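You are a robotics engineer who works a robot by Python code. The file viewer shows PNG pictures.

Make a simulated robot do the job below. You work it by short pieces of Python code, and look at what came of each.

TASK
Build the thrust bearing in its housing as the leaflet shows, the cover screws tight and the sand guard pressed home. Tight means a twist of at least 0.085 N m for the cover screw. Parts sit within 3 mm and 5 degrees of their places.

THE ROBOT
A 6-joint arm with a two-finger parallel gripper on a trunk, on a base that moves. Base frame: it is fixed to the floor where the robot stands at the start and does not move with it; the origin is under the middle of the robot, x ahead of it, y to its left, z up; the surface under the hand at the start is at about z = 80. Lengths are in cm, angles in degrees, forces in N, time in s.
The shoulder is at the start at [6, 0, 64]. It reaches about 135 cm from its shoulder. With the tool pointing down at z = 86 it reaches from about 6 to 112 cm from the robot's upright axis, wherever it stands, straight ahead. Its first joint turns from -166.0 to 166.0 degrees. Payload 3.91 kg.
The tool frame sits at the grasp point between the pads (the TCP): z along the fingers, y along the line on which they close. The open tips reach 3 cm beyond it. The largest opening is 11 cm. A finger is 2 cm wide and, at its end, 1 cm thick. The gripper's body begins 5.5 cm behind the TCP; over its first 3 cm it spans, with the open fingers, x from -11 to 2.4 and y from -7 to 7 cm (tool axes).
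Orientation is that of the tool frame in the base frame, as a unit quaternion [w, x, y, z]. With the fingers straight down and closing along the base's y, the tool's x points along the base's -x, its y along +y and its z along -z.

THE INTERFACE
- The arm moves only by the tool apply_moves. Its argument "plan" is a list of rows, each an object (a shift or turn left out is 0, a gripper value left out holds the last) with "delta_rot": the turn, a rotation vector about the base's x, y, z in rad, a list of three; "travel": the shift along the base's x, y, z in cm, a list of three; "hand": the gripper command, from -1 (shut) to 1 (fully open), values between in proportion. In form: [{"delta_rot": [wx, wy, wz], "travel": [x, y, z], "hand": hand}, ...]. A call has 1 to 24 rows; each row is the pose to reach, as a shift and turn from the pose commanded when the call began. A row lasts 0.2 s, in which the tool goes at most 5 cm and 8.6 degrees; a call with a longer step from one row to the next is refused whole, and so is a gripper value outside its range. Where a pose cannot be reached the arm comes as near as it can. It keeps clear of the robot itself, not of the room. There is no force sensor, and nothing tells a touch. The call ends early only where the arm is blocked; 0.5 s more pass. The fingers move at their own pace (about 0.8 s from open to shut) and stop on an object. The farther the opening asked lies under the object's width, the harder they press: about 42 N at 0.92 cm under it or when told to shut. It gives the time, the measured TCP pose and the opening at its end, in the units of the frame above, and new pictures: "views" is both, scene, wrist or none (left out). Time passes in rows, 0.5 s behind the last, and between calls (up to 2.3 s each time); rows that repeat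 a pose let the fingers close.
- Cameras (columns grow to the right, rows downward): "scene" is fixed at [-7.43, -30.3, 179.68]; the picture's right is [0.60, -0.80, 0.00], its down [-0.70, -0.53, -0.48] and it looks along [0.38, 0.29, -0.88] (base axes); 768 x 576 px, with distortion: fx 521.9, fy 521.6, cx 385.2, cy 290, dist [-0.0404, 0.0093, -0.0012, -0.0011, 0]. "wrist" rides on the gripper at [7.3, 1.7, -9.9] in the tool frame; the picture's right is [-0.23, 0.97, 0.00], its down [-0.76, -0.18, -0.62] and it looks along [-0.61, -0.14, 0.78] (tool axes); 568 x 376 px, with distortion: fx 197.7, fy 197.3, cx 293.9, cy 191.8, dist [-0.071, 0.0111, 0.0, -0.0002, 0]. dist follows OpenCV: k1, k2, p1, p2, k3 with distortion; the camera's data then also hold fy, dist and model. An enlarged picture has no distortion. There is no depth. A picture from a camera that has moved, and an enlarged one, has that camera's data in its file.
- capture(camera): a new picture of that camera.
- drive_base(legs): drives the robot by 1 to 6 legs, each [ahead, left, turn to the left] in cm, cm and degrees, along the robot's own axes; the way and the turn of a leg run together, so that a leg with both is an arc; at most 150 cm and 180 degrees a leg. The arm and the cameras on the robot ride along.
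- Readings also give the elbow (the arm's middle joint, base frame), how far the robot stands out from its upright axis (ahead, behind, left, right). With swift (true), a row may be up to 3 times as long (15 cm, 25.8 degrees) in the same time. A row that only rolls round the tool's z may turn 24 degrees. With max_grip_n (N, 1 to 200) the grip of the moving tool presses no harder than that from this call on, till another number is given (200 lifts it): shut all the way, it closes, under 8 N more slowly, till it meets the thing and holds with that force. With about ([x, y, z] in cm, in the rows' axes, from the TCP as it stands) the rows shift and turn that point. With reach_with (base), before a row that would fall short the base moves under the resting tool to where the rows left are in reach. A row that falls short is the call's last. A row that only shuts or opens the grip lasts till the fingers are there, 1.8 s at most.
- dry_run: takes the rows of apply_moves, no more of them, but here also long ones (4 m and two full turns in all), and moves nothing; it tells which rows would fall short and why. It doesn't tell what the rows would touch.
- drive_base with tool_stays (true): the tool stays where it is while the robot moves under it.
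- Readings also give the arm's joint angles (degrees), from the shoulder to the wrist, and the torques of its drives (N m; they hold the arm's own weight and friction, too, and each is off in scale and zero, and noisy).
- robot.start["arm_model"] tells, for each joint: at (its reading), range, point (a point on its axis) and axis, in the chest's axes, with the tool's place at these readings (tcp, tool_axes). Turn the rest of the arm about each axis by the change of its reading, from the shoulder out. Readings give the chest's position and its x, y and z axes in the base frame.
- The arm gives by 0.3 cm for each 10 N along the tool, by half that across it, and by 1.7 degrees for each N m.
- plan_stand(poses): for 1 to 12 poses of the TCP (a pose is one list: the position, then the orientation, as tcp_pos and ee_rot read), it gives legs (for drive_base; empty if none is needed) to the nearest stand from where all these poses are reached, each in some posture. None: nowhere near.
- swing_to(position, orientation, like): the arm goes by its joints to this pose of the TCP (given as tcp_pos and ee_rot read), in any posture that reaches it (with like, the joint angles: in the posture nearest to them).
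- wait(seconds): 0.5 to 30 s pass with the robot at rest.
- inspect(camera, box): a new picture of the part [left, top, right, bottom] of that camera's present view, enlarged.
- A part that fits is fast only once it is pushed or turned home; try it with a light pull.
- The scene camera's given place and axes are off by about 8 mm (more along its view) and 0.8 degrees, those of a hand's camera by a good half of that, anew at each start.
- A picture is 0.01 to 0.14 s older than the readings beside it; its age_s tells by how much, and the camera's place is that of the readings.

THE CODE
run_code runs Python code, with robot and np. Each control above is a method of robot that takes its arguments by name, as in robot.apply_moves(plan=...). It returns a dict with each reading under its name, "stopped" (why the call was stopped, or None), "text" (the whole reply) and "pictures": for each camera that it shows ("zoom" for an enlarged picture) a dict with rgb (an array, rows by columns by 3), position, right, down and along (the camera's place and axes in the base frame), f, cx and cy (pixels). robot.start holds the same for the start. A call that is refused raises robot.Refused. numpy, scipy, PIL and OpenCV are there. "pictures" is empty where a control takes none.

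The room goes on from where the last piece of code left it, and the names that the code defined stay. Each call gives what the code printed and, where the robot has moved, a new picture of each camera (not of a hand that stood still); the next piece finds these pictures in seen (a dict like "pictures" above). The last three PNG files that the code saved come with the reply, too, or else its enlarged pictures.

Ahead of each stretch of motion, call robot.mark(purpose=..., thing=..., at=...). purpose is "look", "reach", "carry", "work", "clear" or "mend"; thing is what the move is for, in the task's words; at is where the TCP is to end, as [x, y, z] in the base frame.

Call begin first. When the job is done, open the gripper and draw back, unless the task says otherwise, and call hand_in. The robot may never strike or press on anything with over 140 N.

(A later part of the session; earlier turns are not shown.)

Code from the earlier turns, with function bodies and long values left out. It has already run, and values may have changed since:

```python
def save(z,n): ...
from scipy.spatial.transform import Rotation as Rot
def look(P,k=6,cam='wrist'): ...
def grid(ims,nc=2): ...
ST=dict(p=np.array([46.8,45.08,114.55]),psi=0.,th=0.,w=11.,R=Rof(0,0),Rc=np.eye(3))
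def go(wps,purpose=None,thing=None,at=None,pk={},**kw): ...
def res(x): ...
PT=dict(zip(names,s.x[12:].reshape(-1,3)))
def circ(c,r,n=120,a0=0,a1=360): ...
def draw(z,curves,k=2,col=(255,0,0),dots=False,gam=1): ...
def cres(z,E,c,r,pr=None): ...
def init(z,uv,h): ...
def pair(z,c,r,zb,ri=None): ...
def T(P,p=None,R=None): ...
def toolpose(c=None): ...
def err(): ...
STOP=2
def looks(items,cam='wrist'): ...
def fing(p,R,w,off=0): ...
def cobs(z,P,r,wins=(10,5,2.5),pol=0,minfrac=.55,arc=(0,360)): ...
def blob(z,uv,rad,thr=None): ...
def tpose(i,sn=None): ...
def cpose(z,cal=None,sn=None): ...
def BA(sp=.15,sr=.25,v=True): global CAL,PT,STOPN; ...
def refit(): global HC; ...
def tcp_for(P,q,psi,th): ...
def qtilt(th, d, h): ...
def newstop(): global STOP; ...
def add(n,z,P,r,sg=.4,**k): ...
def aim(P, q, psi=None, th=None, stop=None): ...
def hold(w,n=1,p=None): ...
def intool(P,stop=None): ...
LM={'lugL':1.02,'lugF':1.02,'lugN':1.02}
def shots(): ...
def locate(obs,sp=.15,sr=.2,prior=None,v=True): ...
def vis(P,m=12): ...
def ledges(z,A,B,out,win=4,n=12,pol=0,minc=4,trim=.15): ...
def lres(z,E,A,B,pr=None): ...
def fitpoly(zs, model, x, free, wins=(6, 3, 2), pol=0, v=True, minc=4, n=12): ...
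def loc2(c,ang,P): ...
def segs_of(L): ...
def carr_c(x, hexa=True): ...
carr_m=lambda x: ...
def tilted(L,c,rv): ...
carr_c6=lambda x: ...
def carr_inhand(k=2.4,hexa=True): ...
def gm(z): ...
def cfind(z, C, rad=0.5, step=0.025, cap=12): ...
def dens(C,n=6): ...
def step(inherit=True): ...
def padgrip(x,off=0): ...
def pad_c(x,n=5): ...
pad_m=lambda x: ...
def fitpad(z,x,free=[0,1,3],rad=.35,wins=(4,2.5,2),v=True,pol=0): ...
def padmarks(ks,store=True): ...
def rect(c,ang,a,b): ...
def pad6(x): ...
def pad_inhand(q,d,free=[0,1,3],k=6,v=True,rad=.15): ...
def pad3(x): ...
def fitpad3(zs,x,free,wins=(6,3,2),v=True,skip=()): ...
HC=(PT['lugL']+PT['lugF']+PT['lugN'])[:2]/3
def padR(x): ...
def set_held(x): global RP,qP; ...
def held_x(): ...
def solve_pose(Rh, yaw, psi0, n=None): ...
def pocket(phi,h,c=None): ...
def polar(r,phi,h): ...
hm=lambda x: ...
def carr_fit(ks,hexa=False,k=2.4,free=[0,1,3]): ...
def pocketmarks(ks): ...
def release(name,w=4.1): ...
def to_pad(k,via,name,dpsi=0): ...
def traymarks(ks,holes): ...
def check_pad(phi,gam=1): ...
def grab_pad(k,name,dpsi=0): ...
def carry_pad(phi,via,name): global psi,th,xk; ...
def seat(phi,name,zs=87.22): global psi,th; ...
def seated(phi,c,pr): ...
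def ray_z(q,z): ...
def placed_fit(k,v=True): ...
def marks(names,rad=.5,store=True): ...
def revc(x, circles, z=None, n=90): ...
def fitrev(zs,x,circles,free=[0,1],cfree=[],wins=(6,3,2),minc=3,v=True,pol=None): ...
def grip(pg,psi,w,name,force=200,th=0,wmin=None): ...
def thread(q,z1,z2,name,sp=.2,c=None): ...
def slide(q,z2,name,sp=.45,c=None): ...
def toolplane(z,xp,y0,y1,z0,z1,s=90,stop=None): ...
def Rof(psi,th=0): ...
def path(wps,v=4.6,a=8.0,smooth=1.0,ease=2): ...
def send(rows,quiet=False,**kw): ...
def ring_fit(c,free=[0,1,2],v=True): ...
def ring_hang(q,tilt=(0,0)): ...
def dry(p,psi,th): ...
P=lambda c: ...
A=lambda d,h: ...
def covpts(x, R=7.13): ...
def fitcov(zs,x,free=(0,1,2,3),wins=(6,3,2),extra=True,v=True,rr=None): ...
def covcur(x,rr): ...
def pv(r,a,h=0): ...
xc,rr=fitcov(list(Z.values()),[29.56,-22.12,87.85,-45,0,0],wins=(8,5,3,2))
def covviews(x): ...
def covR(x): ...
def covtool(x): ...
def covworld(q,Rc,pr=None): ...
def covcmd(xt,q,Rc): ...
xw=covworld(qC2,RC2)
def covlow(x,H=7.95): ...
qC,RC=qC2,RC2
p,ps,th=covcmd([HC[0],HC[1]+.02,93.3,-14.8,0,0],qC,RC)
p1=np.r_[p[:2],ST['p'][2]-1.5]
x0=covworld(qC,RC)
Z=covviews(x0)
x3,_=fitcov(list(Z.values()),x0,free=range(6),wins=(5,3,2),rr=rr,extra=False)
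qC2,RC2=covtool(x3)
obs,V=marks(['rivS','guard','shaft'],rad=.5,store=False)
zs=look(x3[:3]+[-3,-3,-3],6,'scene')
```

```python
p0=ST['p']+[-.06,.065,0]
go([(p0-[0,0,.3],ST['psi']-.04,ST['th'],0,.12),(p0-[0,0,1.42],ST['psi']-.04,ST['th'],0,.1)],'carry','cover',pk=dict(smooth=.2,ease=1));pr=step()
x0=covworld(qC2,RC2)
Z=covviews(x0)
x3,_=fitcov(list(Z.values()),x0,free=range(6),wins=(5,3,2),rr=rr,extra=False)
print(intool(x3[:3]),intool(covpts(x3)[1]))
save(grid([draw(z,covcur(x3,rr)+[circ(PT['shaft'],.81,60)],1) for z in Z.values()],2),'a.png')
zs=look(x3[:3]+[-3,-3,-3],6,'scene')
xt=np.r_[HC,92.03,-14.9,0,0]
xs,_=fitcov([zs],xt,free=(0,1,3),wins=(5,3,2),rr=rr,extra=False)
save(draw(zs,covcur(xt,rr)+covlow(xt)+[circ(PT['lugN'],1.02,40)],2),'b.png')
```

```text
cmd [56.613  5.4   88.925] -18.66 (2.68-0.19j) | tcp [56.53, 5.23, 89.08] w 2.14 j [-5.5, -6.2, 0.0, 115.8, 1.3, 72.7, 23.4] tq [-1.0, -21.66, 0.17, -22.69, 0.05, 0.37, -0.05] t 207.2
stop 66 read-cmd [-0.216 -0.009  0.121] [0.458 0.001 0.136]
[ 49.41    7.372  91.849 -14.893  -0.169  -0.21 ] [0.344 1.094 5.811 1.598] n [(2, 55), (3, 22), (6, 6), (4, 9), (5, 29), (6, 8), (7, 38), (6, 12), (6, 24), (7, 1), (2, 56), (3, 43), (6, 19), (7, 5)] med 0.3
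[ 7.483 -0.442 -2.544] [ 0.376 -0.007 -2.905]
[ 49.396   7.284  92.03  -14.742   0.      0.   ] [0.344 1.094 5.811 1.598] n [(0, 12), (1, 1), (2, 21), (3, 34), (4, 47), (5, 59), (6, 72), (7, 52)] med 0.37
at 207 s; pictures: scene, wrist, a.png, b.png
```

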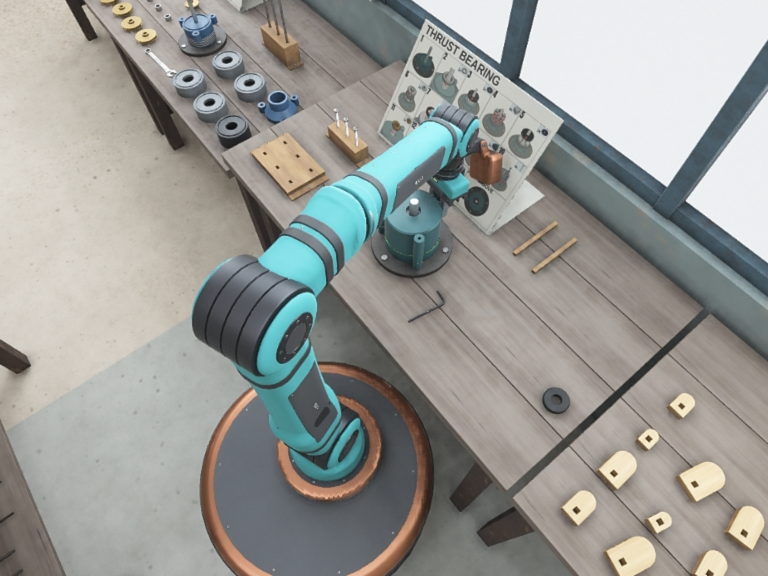

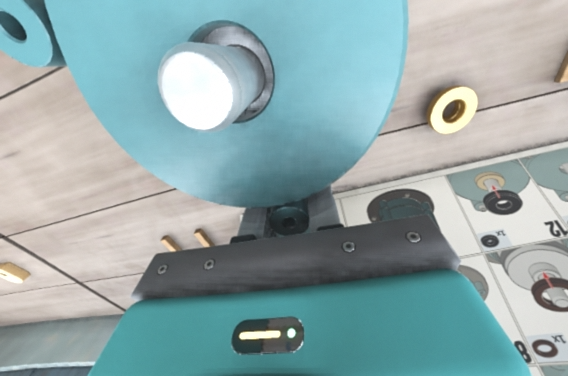

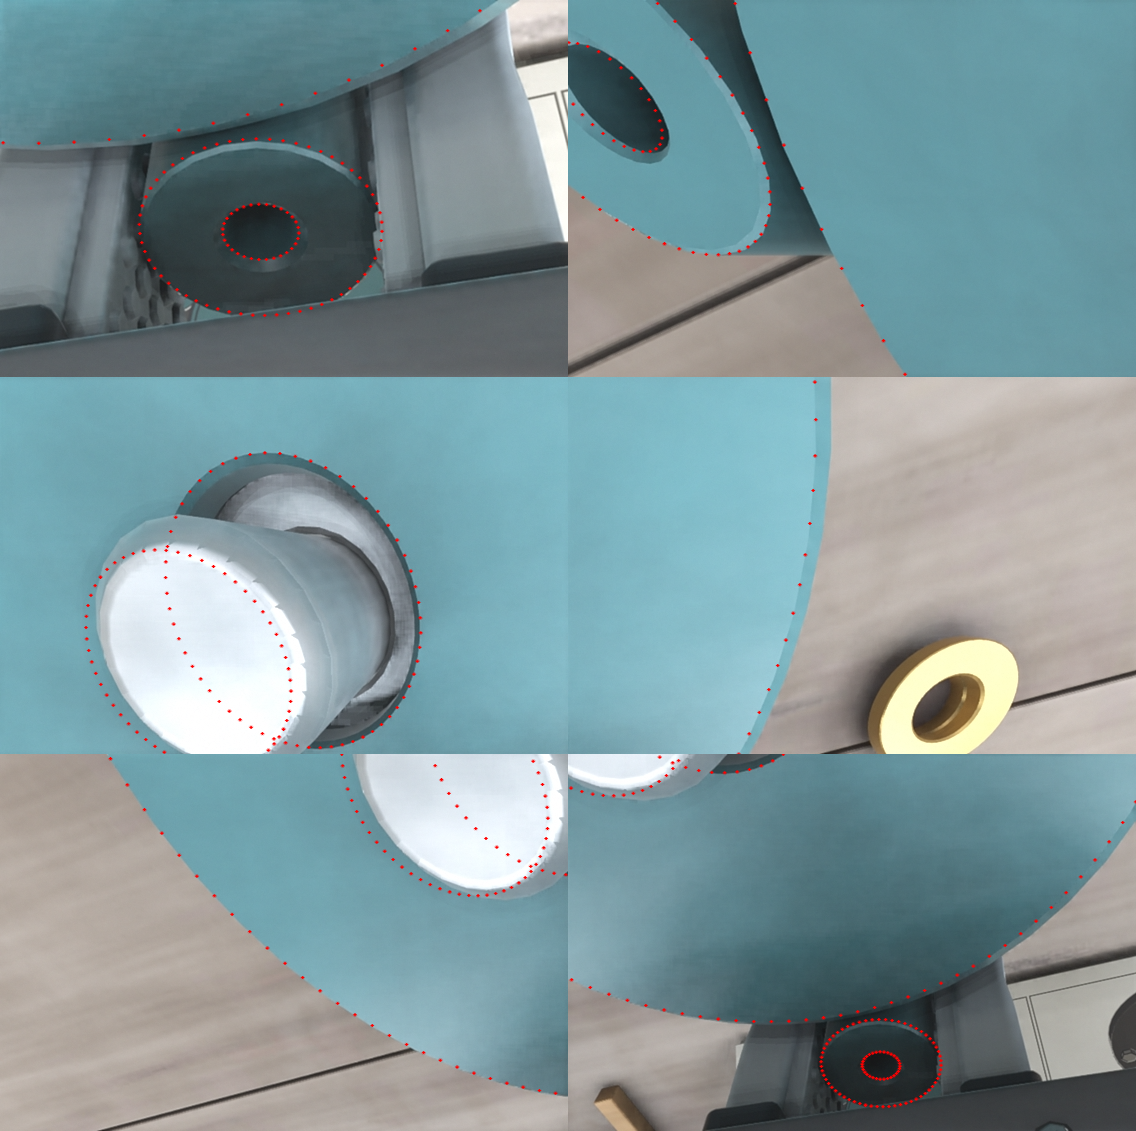

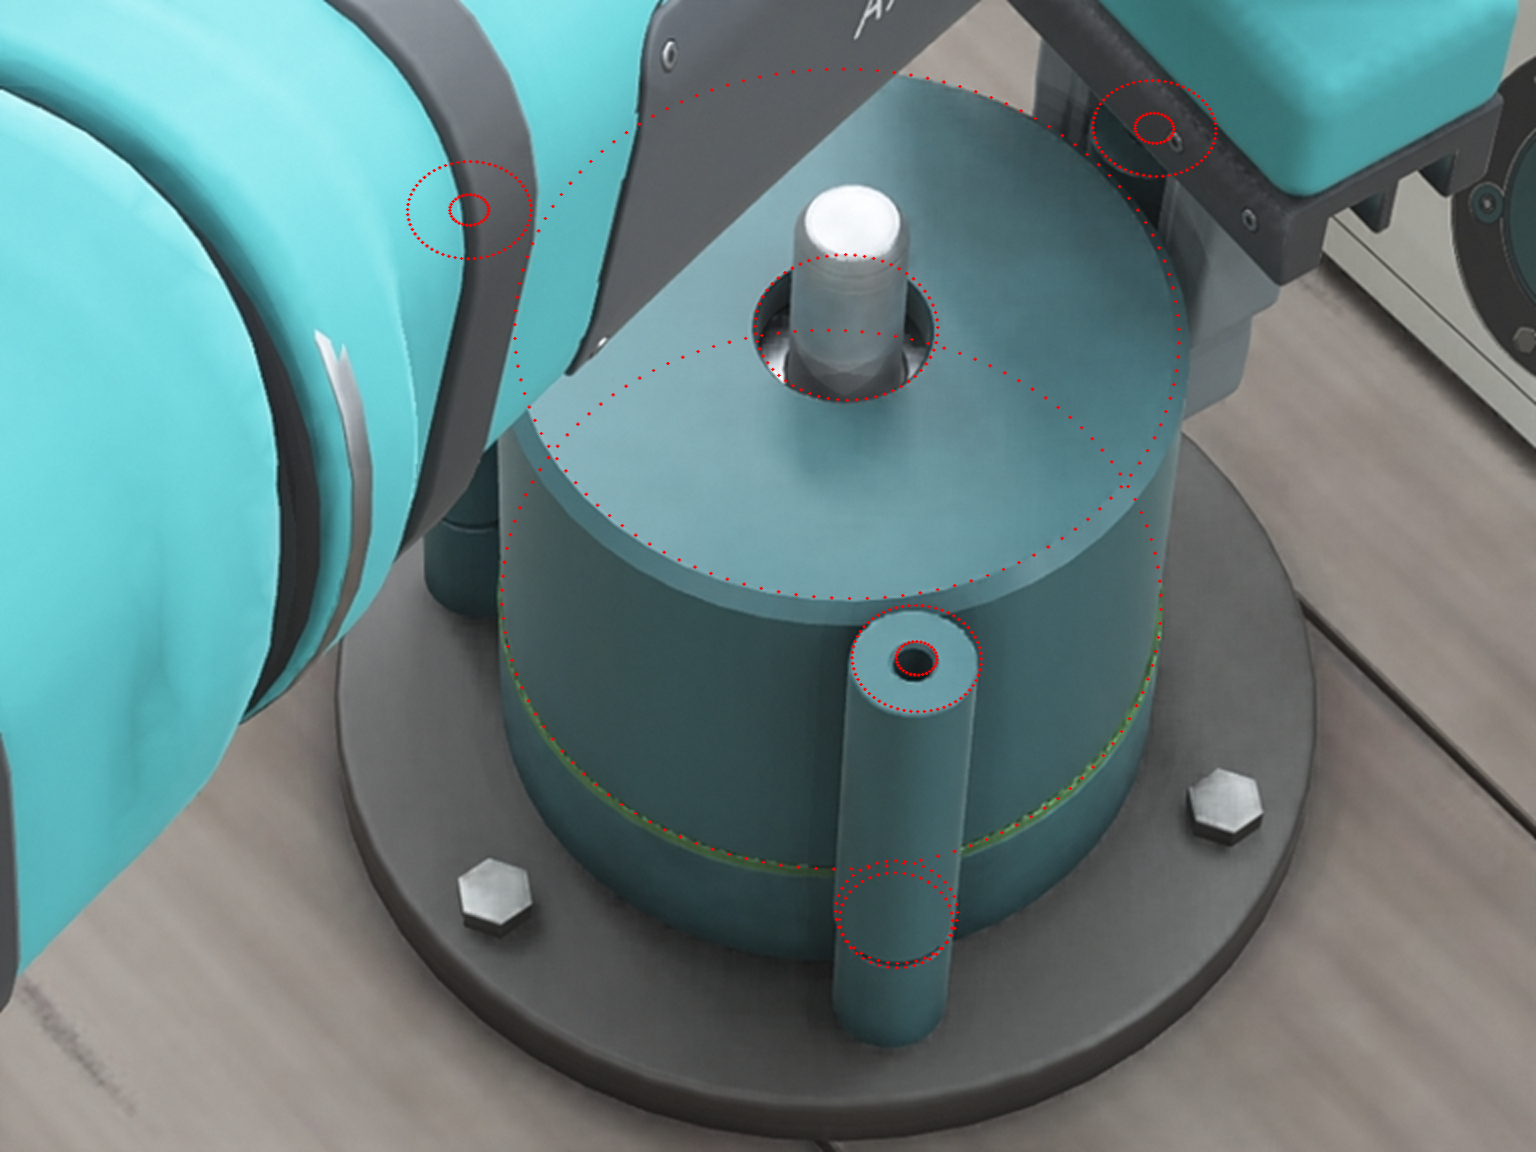

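```python
p=ST['p'].copy();ps,th=ST['psi'],ST['th']
robot.mark(purpose='clear',thing='cover',at=[round(p[0],1),round(p[1],1),97.0])
send(hold(3.6,1),quiet=True)
ph=np.r_[PT['sc1'][:2],89.83+3+1.6]
robot.mark(purpose='reach',thing='cover screw',at=[62.7,33.7,92.3])
rows=path([(p+[.15,-.04,7.2],ps,th,3.6,.6),(p+[1.5,4,10],ps+14,th*.5,3.2,.8),(ph+[-.5,-2,2.5],70,0,2.6),(ph,75,0,2.6,.5)],smooth=.8,ease=2)
print(len(rows));send(rows);step(False)
Zs=looks([('sc1',PT['sc1'],6),('sc1b',PT['sc1']-[0,0,3],3),('sc2',PT['sc2'],6),('rivS',PT['rivS'],6)])
save(grid([draw(z,[circ(PT[k],.5,40) for k in('sc1','sc2','sc3','rivS')]+fing(*tpose(STOP),2.6),1) for z in Zs.values()],2),'a.png')
zs=look(xt[:3]+[-2,-2,-3],6,'scene')
xs,_=fitcov([zs],xt,free=(0,1,3),wins=(5,3,2),rr=rr,extra=False)
save(draw(zs,[],2),'b.png')
```

```text
18
cmd [62.705 33.657 94.43 ] 75.0 0.0 | tcp [62.56, 33.53, 94.48] w 2.67 j [-30.8, 6.3, 0.0, 96.5, 0.0, 77.3, -44.2] tq [-1.09, -30.87, -0.12, -20.68, -0.11, -0.07, 0.0] t 212.8
stop 67 read-cmd [-0.054 -0.074  0.028] [-0.147  0.248 -0.096]
[ 49.453   7.255  92.03  -14.96    0.      0.   ] [0.344 1.094 5.811 1.598] n [(0, 52), (1, 52), (2, 53), (3, 50), (4, 57), (5, 60), (6, 103), (7, 50)] med 0.39
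at 213 s; pictures: scene, wrist, a.png, b.png
```

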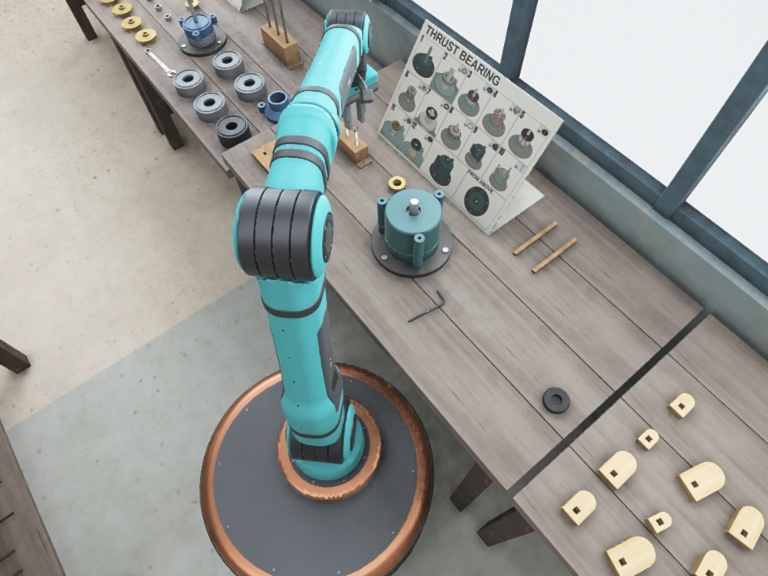

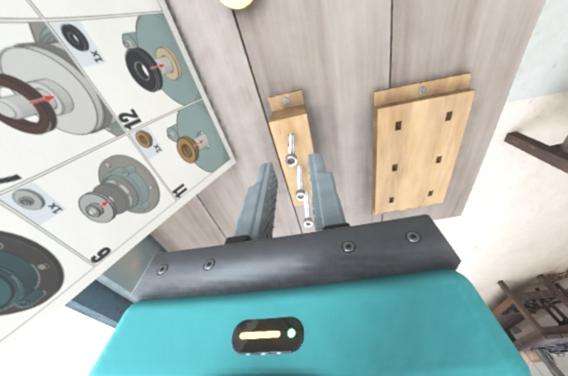

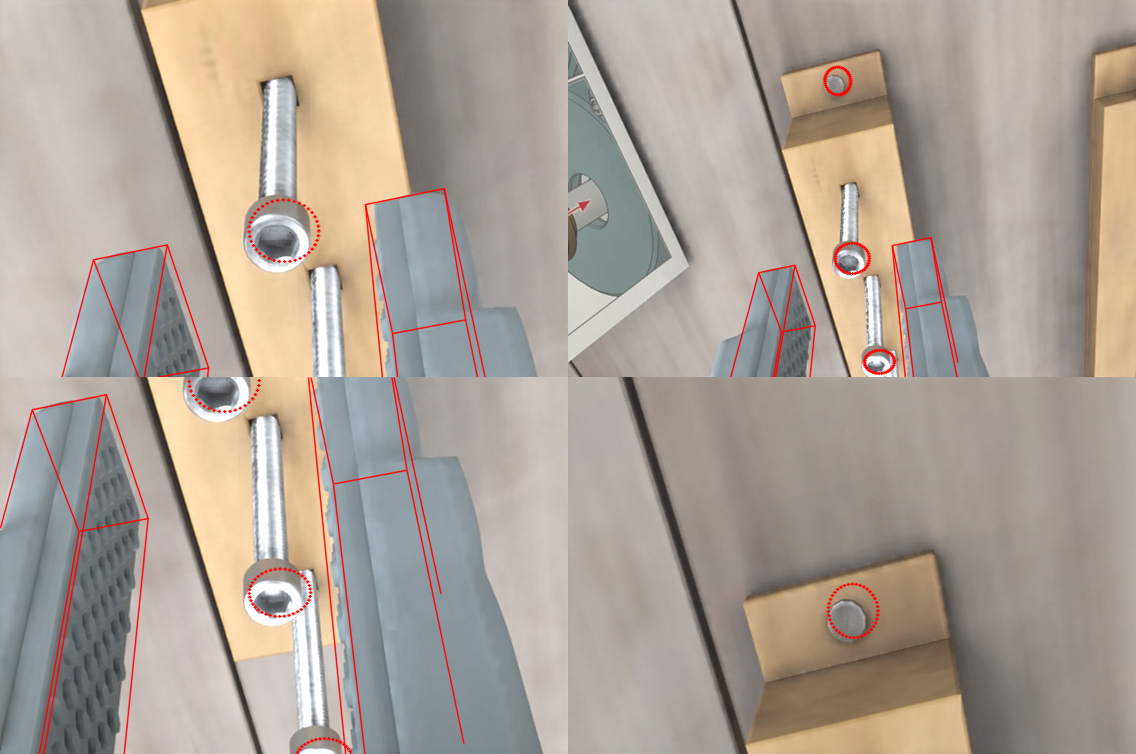

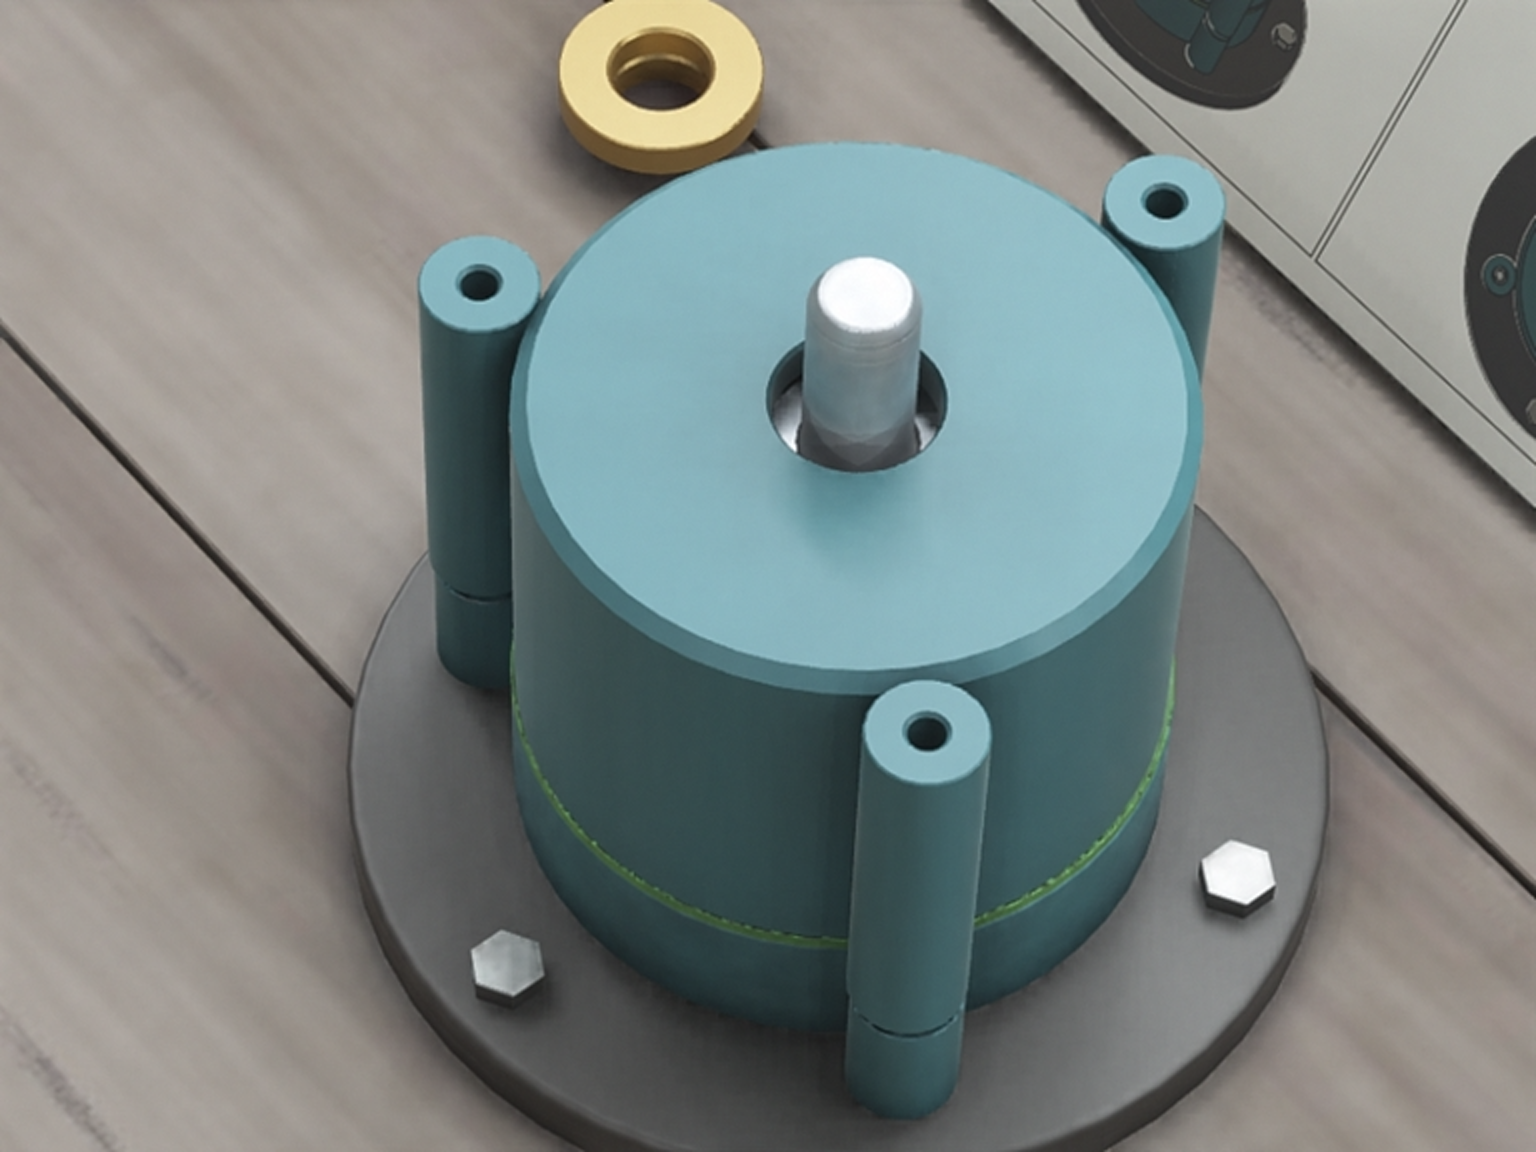

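```python
obs,V=marks(['rivS','rivP','bush'],rad=.5,store=False)
locate(obs)
zs1=look(PT['sc1']-[0,0,2],6,'scene')
def head(zs,P,free=[0,1],v=True):
    return fitrev(zs,P,[(.49,-.04,'far:95'),(.49,-.6,'near:80')],free=free,wins=(5,3,2),v=v)
ims=[]
for k in('sc1','sc2'):
    z=Zs[k];d,sc=cfind(z,[circ(PT[k],.47,41,0,359.9)],.4);print(d,sc)
    x,cs=fitrev([z],PT[k]+d,[(.49,-.04,'far:95'),(.49,-.6,'near:80')],free=[0,1],cfree=[(0,0),(1,1)],wins=(5,3,2))
    ims.append(draw(z,revc(x,cs,z),2)[100:650,300:850])
    if k=='sc1': xs1,cs1=x,cs
ims.append(draw(zs1,revc(xs1,cs1,zs1),4)[700:1250,1250:1800])
save(np.concatenate(ims,1),'a.png');save(draw(zs1,[circ(PT['sc1'],.5,40)],2),'b.png')
```

```text
marks [('rivS', [0.18, 0.15]), ('rivP', [0.25, 0.08])]
located [-0.197 -0.098 -0.01  -0.036  0.069  0.025] res px [0.1 0.1]
[0.    0.025 0.   ] 11.273513572581411
[62.702 33.707 89.833  0.     0.   ] [[0.463, -0.04], [0.49, -0.636]] n [45, 42] med 0.17
[0.    0.025 0.   ] 10.989402281031849
[63.751 37.601 89.833  0.     0.   ] [[0.462, -0.04], [0.49, -0.652]] n [39, 43] med 0.2
at 213 s; pictures: a.png, b.png
```

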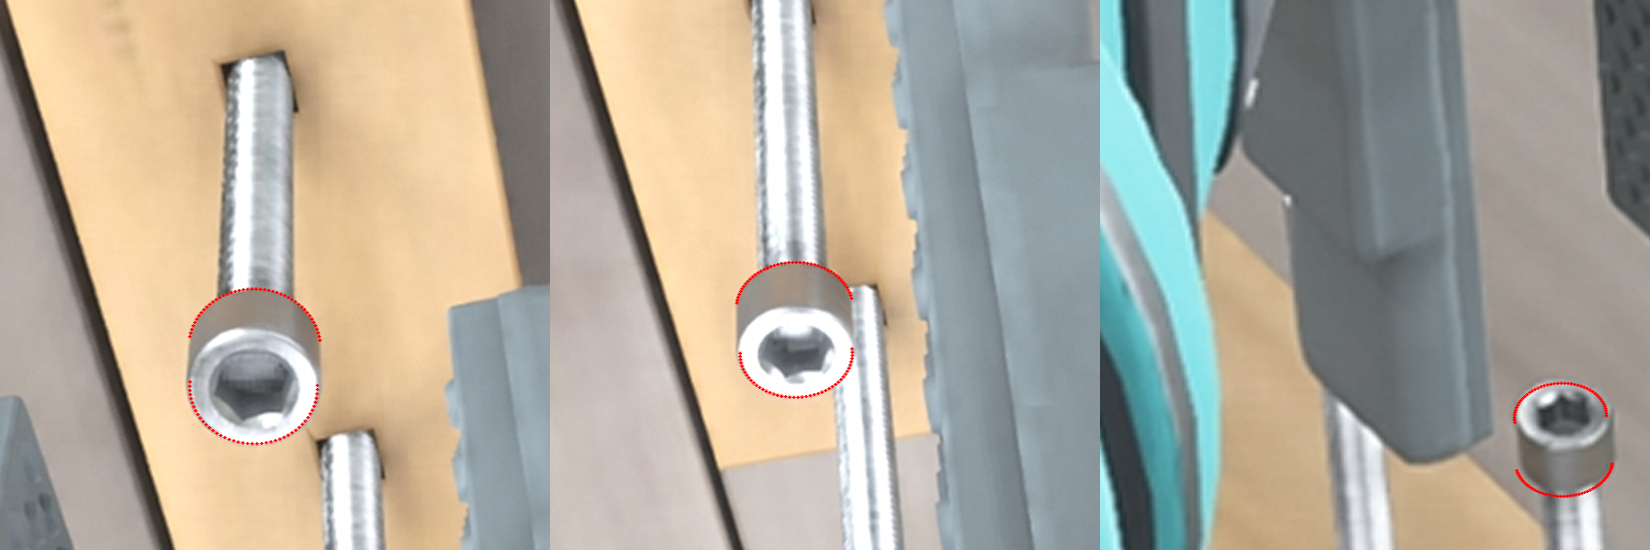

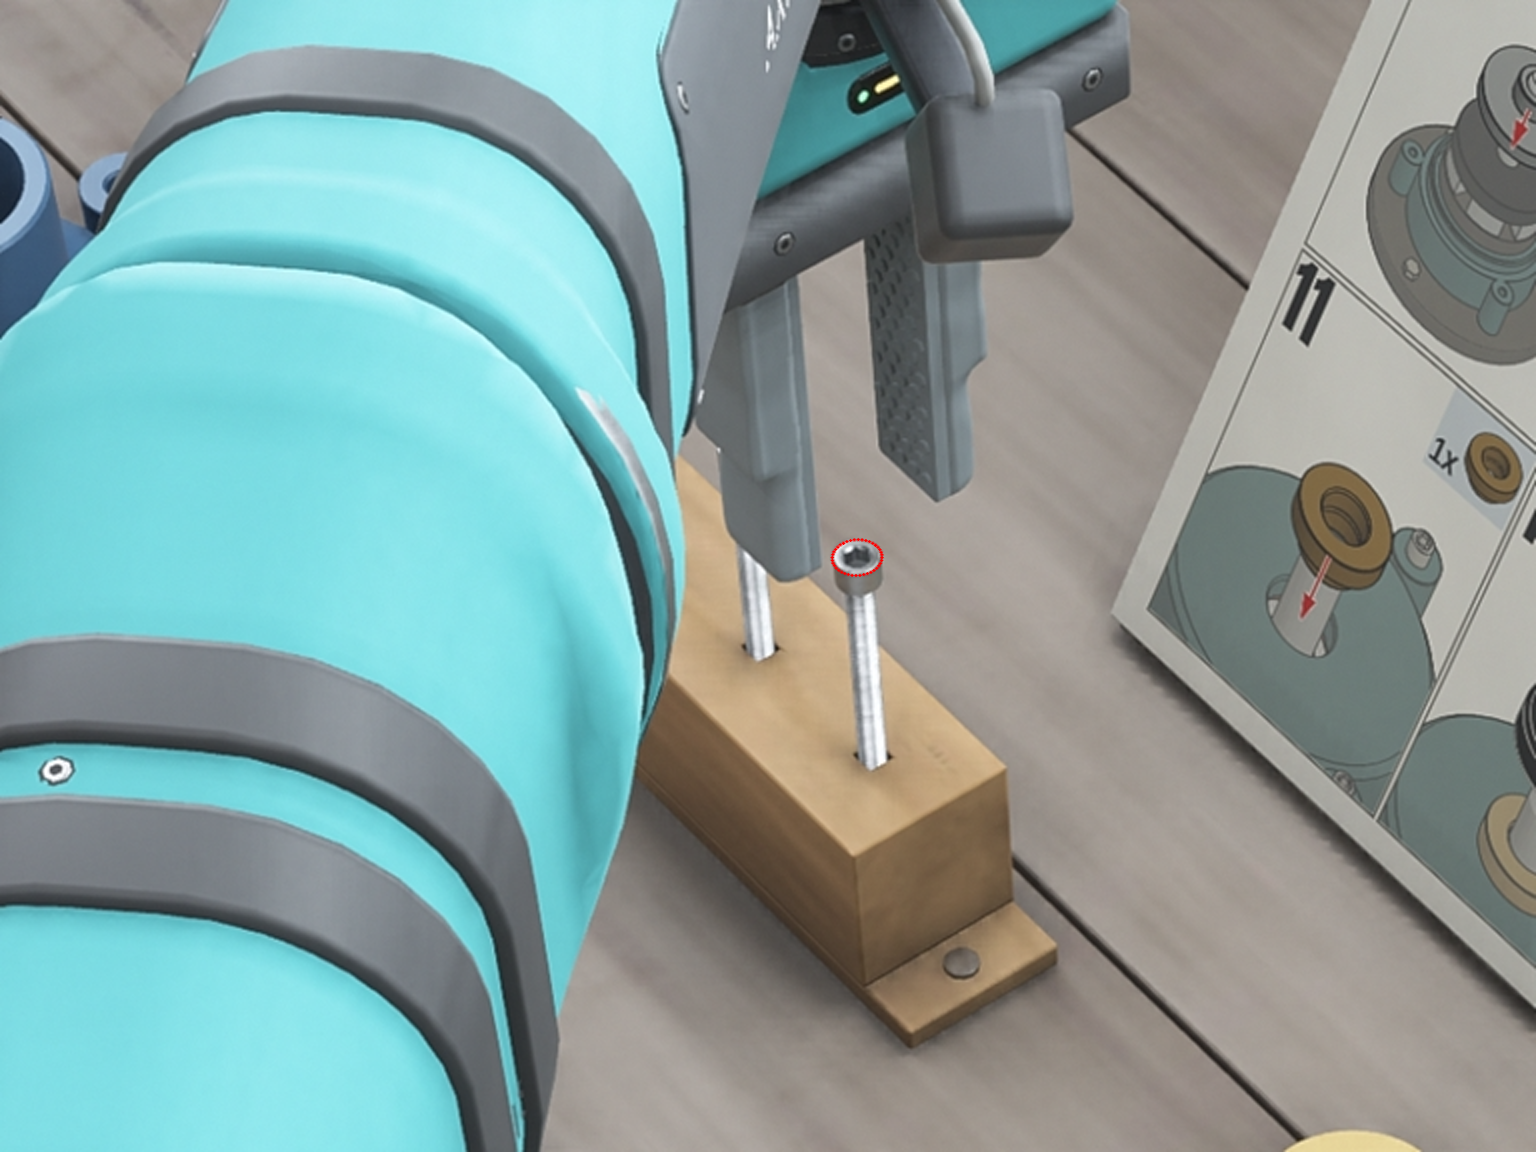

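```python
HD=[(.475,-.04,'far:95'),(.49,-.62,'near:80')]
x,_=fitrev([Zs['sc1'],zs1],xs1,HD,free=[0,1,2],wins=(3,2));PT['sc1']=x[:3].copy()
qS=np.array([0,0,2.46])
p=aim(PT['sc1'],qS)-[0,0,.08];print(p)
go([(p+[0,0,.8],75,0,2.2,.25),(p,75,0,1.9,.15)],'reach','cover screw',pk=dict(smooth=.3,ease=1));pr=step()
obs,V=marks(['rivS','rivP'],rad=.4,store=False);locate(obs,prior=pr)
z=looks([('h',PT['sc1'],6)])['h'];zs1=look(PT['sc1']-[0,0,1],6,'scene')
x,_=fitrev([z],PT['sc1'],HD,free=[0,1],wins=(6,3,2));print(intool(x[:3]),intool(PT['sc1']))
F=fing(*tpose(STOP),ST['r']['width'])
save(np.concatenate([draw(z,revc(x,HD,z)+F,2),draw(zs1,revc(x,HD,zs1)+F,4)[700:1452,1200:1900]],1),'a.png')
```

```text
[62.682 33.65  89.919  0.     0.   ] [[0.475, -0.04], [0.49, -0.62]] n [42, 44, 28, 44] med 0.24
[62.882 33.75  92.309]
cmd [62.882 33.75  92.309] 75.0 0.0 | tcp [62.66, 33.69, 92.26] w 1.93 j [-30.7, 6.6, 0.0, 98.3, 0.0, 74.8, -44.2] tq [-0.82, -31.56, 0.39, -19.91, 0.0, -0.25, -0.09] t 214.4
stop 68 read-cmd [-0.189 -0.192 -0.043] [-0.012  0.042 -0.066]
marks [('rivS', [-0.1, 0.03]), ('rivP', [-0.05, -0.02])]
located [-0.143 -0.089 -0.026 -0.038  0.034  0.052] res px [0.1 0.1]
[62.704 33.656 89.919  0.     0.   ] [[0.475, -0.04], [0.49, -0.62]] n [45, 43] med 0.44
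[0.012 0.031 2.364] [0.023 0.051 2.364]
Traceback (most recent call last):
  File "code113", line 10, in <module>
    save(np.concatenate([draw(z,revc(x,HD,z)+F,2),draw(zs1,revc(x,HD,zs1)+F,4)[700:1452,1200:1900]],1),'a.png')
         ~~~~~~~~~~~~~~^^^^^^^^^^^^^^^^^^^^^^^^^^^^^^^^^^^^^^^^^^^^^^^^^^^^^^^^^^^^^^^^^^^^^^^^^^^^^^^
ValueError: all the input array dimensions except for the concatenation axis must match exactly, but along dimension 0, the array at index 0 has size 754 and the array at index 1 has size 752
at 214 s; pictures: scene, wrist, 763_zoom.png, 764_zoom.png, 765_zoom.png
```

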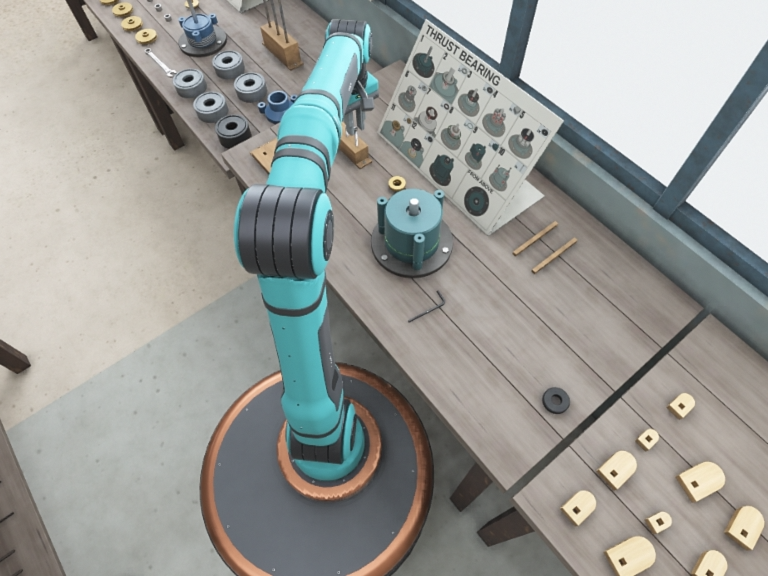

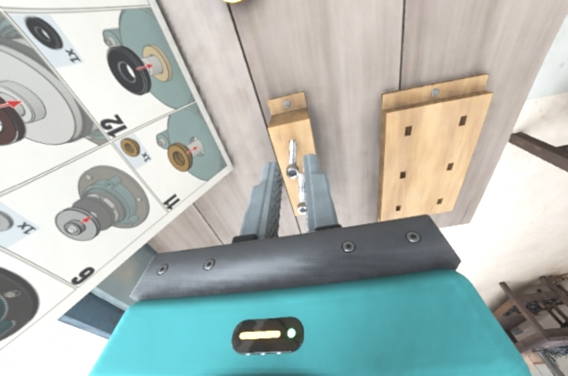

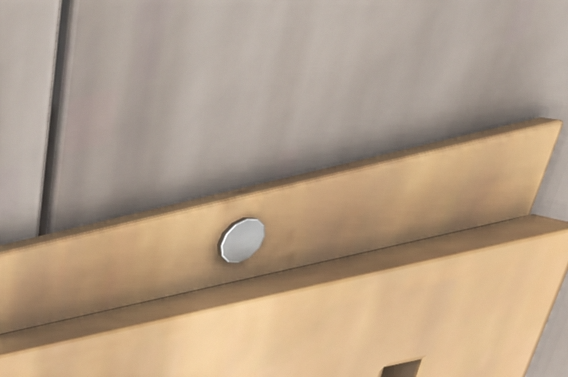

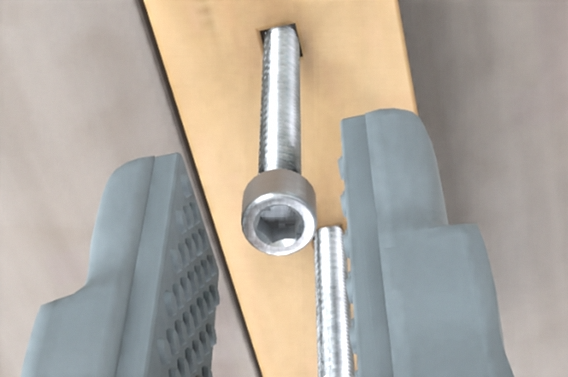

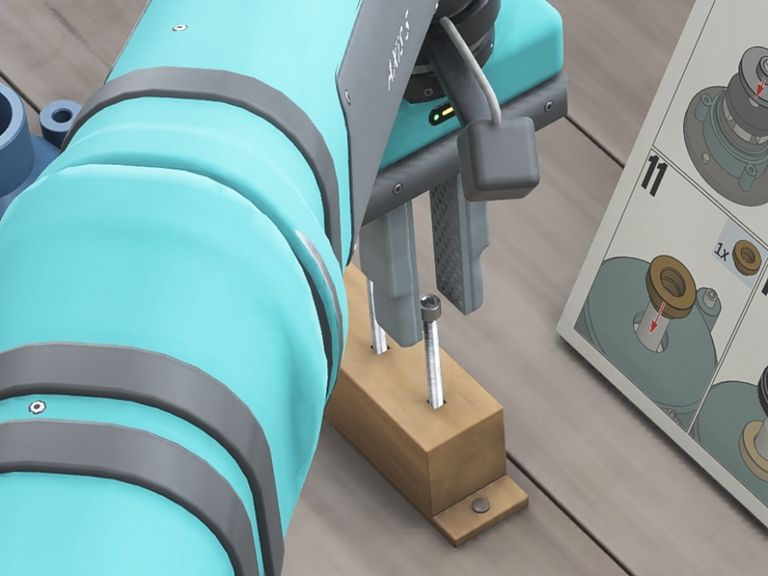

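```python
def hcat(ims):
    h=min(i.shape[0] for i in ims);return np.concatenate([i[:h] for i in ims],1)
robot.mark(purpose='reach',thing='cover screw',at=[round(float(a),1) for a in ST['p']])
r=send(hold(0,1),max_grip_n=200);step()
z=looks([('h',PT['sc1'],6)])['h']
x,_=fitrev([z],x,[(.475,-.04,'far:60'),(.49,-.62,'near:60')],free=[0,1],wins=(6,3,2));print(intool(x[:3]))
save(draw(z,revc(x,HD,z)+fing(*tpose(STOP),r['width']),2),'a.png')
for nm,a in (('L',105.04),('F',-14.96),('N',-134.96)):
    PT['c'+nm]=np.r_[49.465,7.265,92.02]+pv(7.13,a);print(nm,PT['c'+nm],np.degrees(np.arctan2(PT['c'+nm][1],PT['c'+nm][0]-6)))
```

```text
cmd [62.882 33.75  92.309] 75.0 0.0 | tcp [62.67, 33.72, 92.27] w 0.86 j [-30.8, 6.7, 0.0, 98.2, 0.0, 74.9, -44.2] tq [-0.87, -31.03, 0.11, -20.36, -0.02, -0.12, -0.05] t 215.0
stop 69 read-cmd [-0.178 -0.161 -0.042] [-0.064  0.091 -0.061]
[62.726 33.645 89.919  0.     0.   ] [[0.475, -0.04], [0.49, -0.62]] n [30, 34] med 0.55
[0.017 0.007 2.364]
L [47.615 14.151 92.02 ] 18.78016192849523
F [56.353  5.424 92.02 ] 6.148607129708551
N [44.427  2.22  92.02 ] 3.3061403843721706
at 215 s; pictures: scene, wrist, a.png
```

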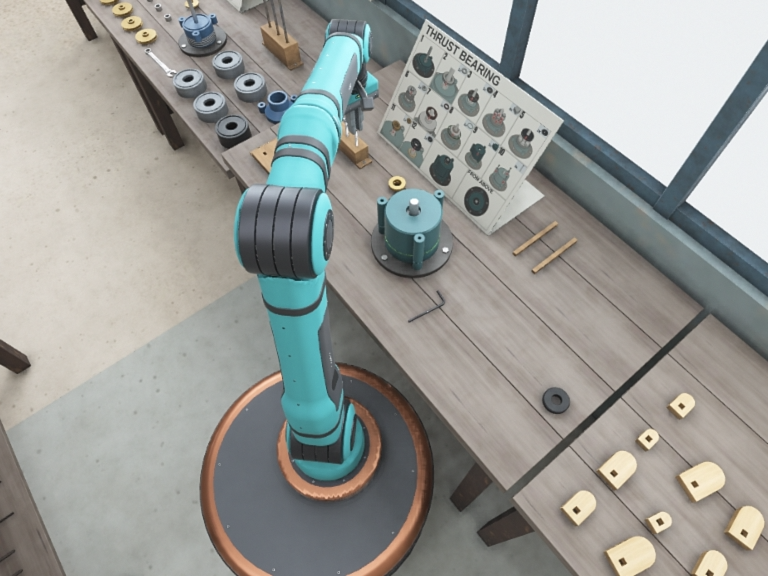

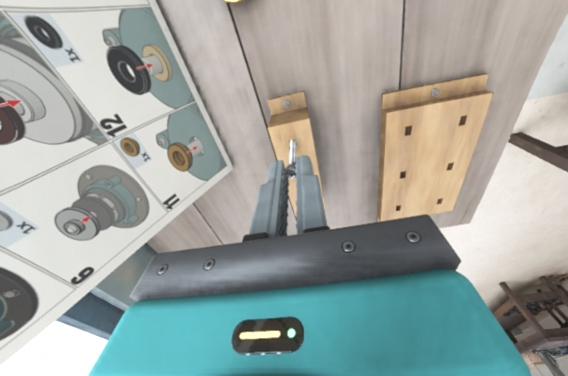

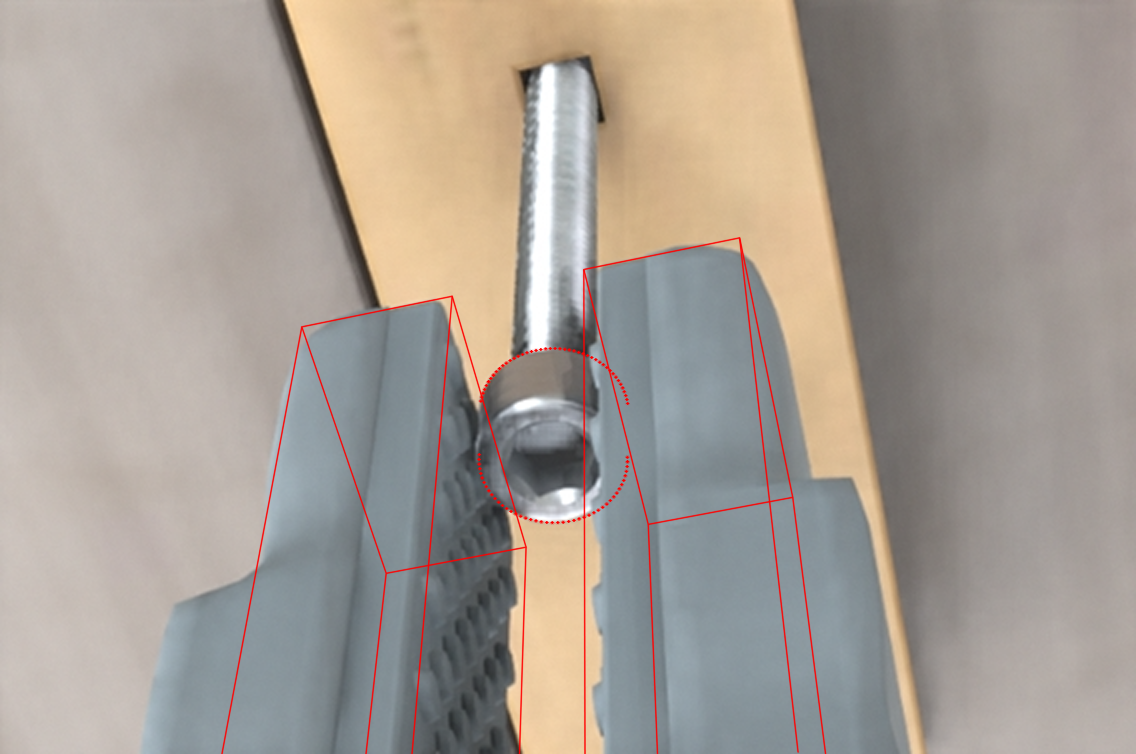

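```python
p=ST['p'].copy();psL=182
ph=np.r_[PT['cL'][:2]+[.1,.05],92.02+1.0+10.0+2.36]
rows=path([(p+[0,0,6.3],75,0,0,.45),(p+[-1.5,-2,11],92,0,0,.9),(ph+[1.5,2,1],psL-12,0,0),(ph,psL,0,0,.6)],smooth=.7,ease=2)
print(len(rows))
robot.mark(purpose='carry',thing='cover screw',at=[47.6,14.2,95.3])
send(rows);step(False)
LM.update(cL=1.094,cF=1.094,cN=1.094)
p_,R_=tpose(STOP)
Z=looks([('tip',p_+R_@[0,0,11],6),('h',p_+R_@[0,0,4],6),('w',p_+R_@[2,0,11],2)])
ax=lambda: [p_+np.array([[0,0,2.36],[0,0,12.4]])@R_.T]
zs=look(p_+R_@[0,0,9],6,'scene')
save(grid([draw(z,ax()+[circ(PT['cL'],.345,31)],1) for z in Z.values()],2),'a.png');save(draw(zs,ax(),2),'b.png')
```

```text
19
cmd [ 47.715  14.201 105.38 ] 182.0 0.0 | tcp [47.55, 14.21, 105.37] w 0.86 j [-18.8, -15.2, 0.0, 106.7, 0.1, 88.6, -163.2] tq [-1.07, -10.09, 0.0, -20.28, 0.0, -0.01, -0.03] t 219.8
stop 70 read-cmd [-0.006  0.037 -0.064] [ 0.036  0.036 -0.051]
at 220 s; pictures: scene, wrist, a.png, b.png
```

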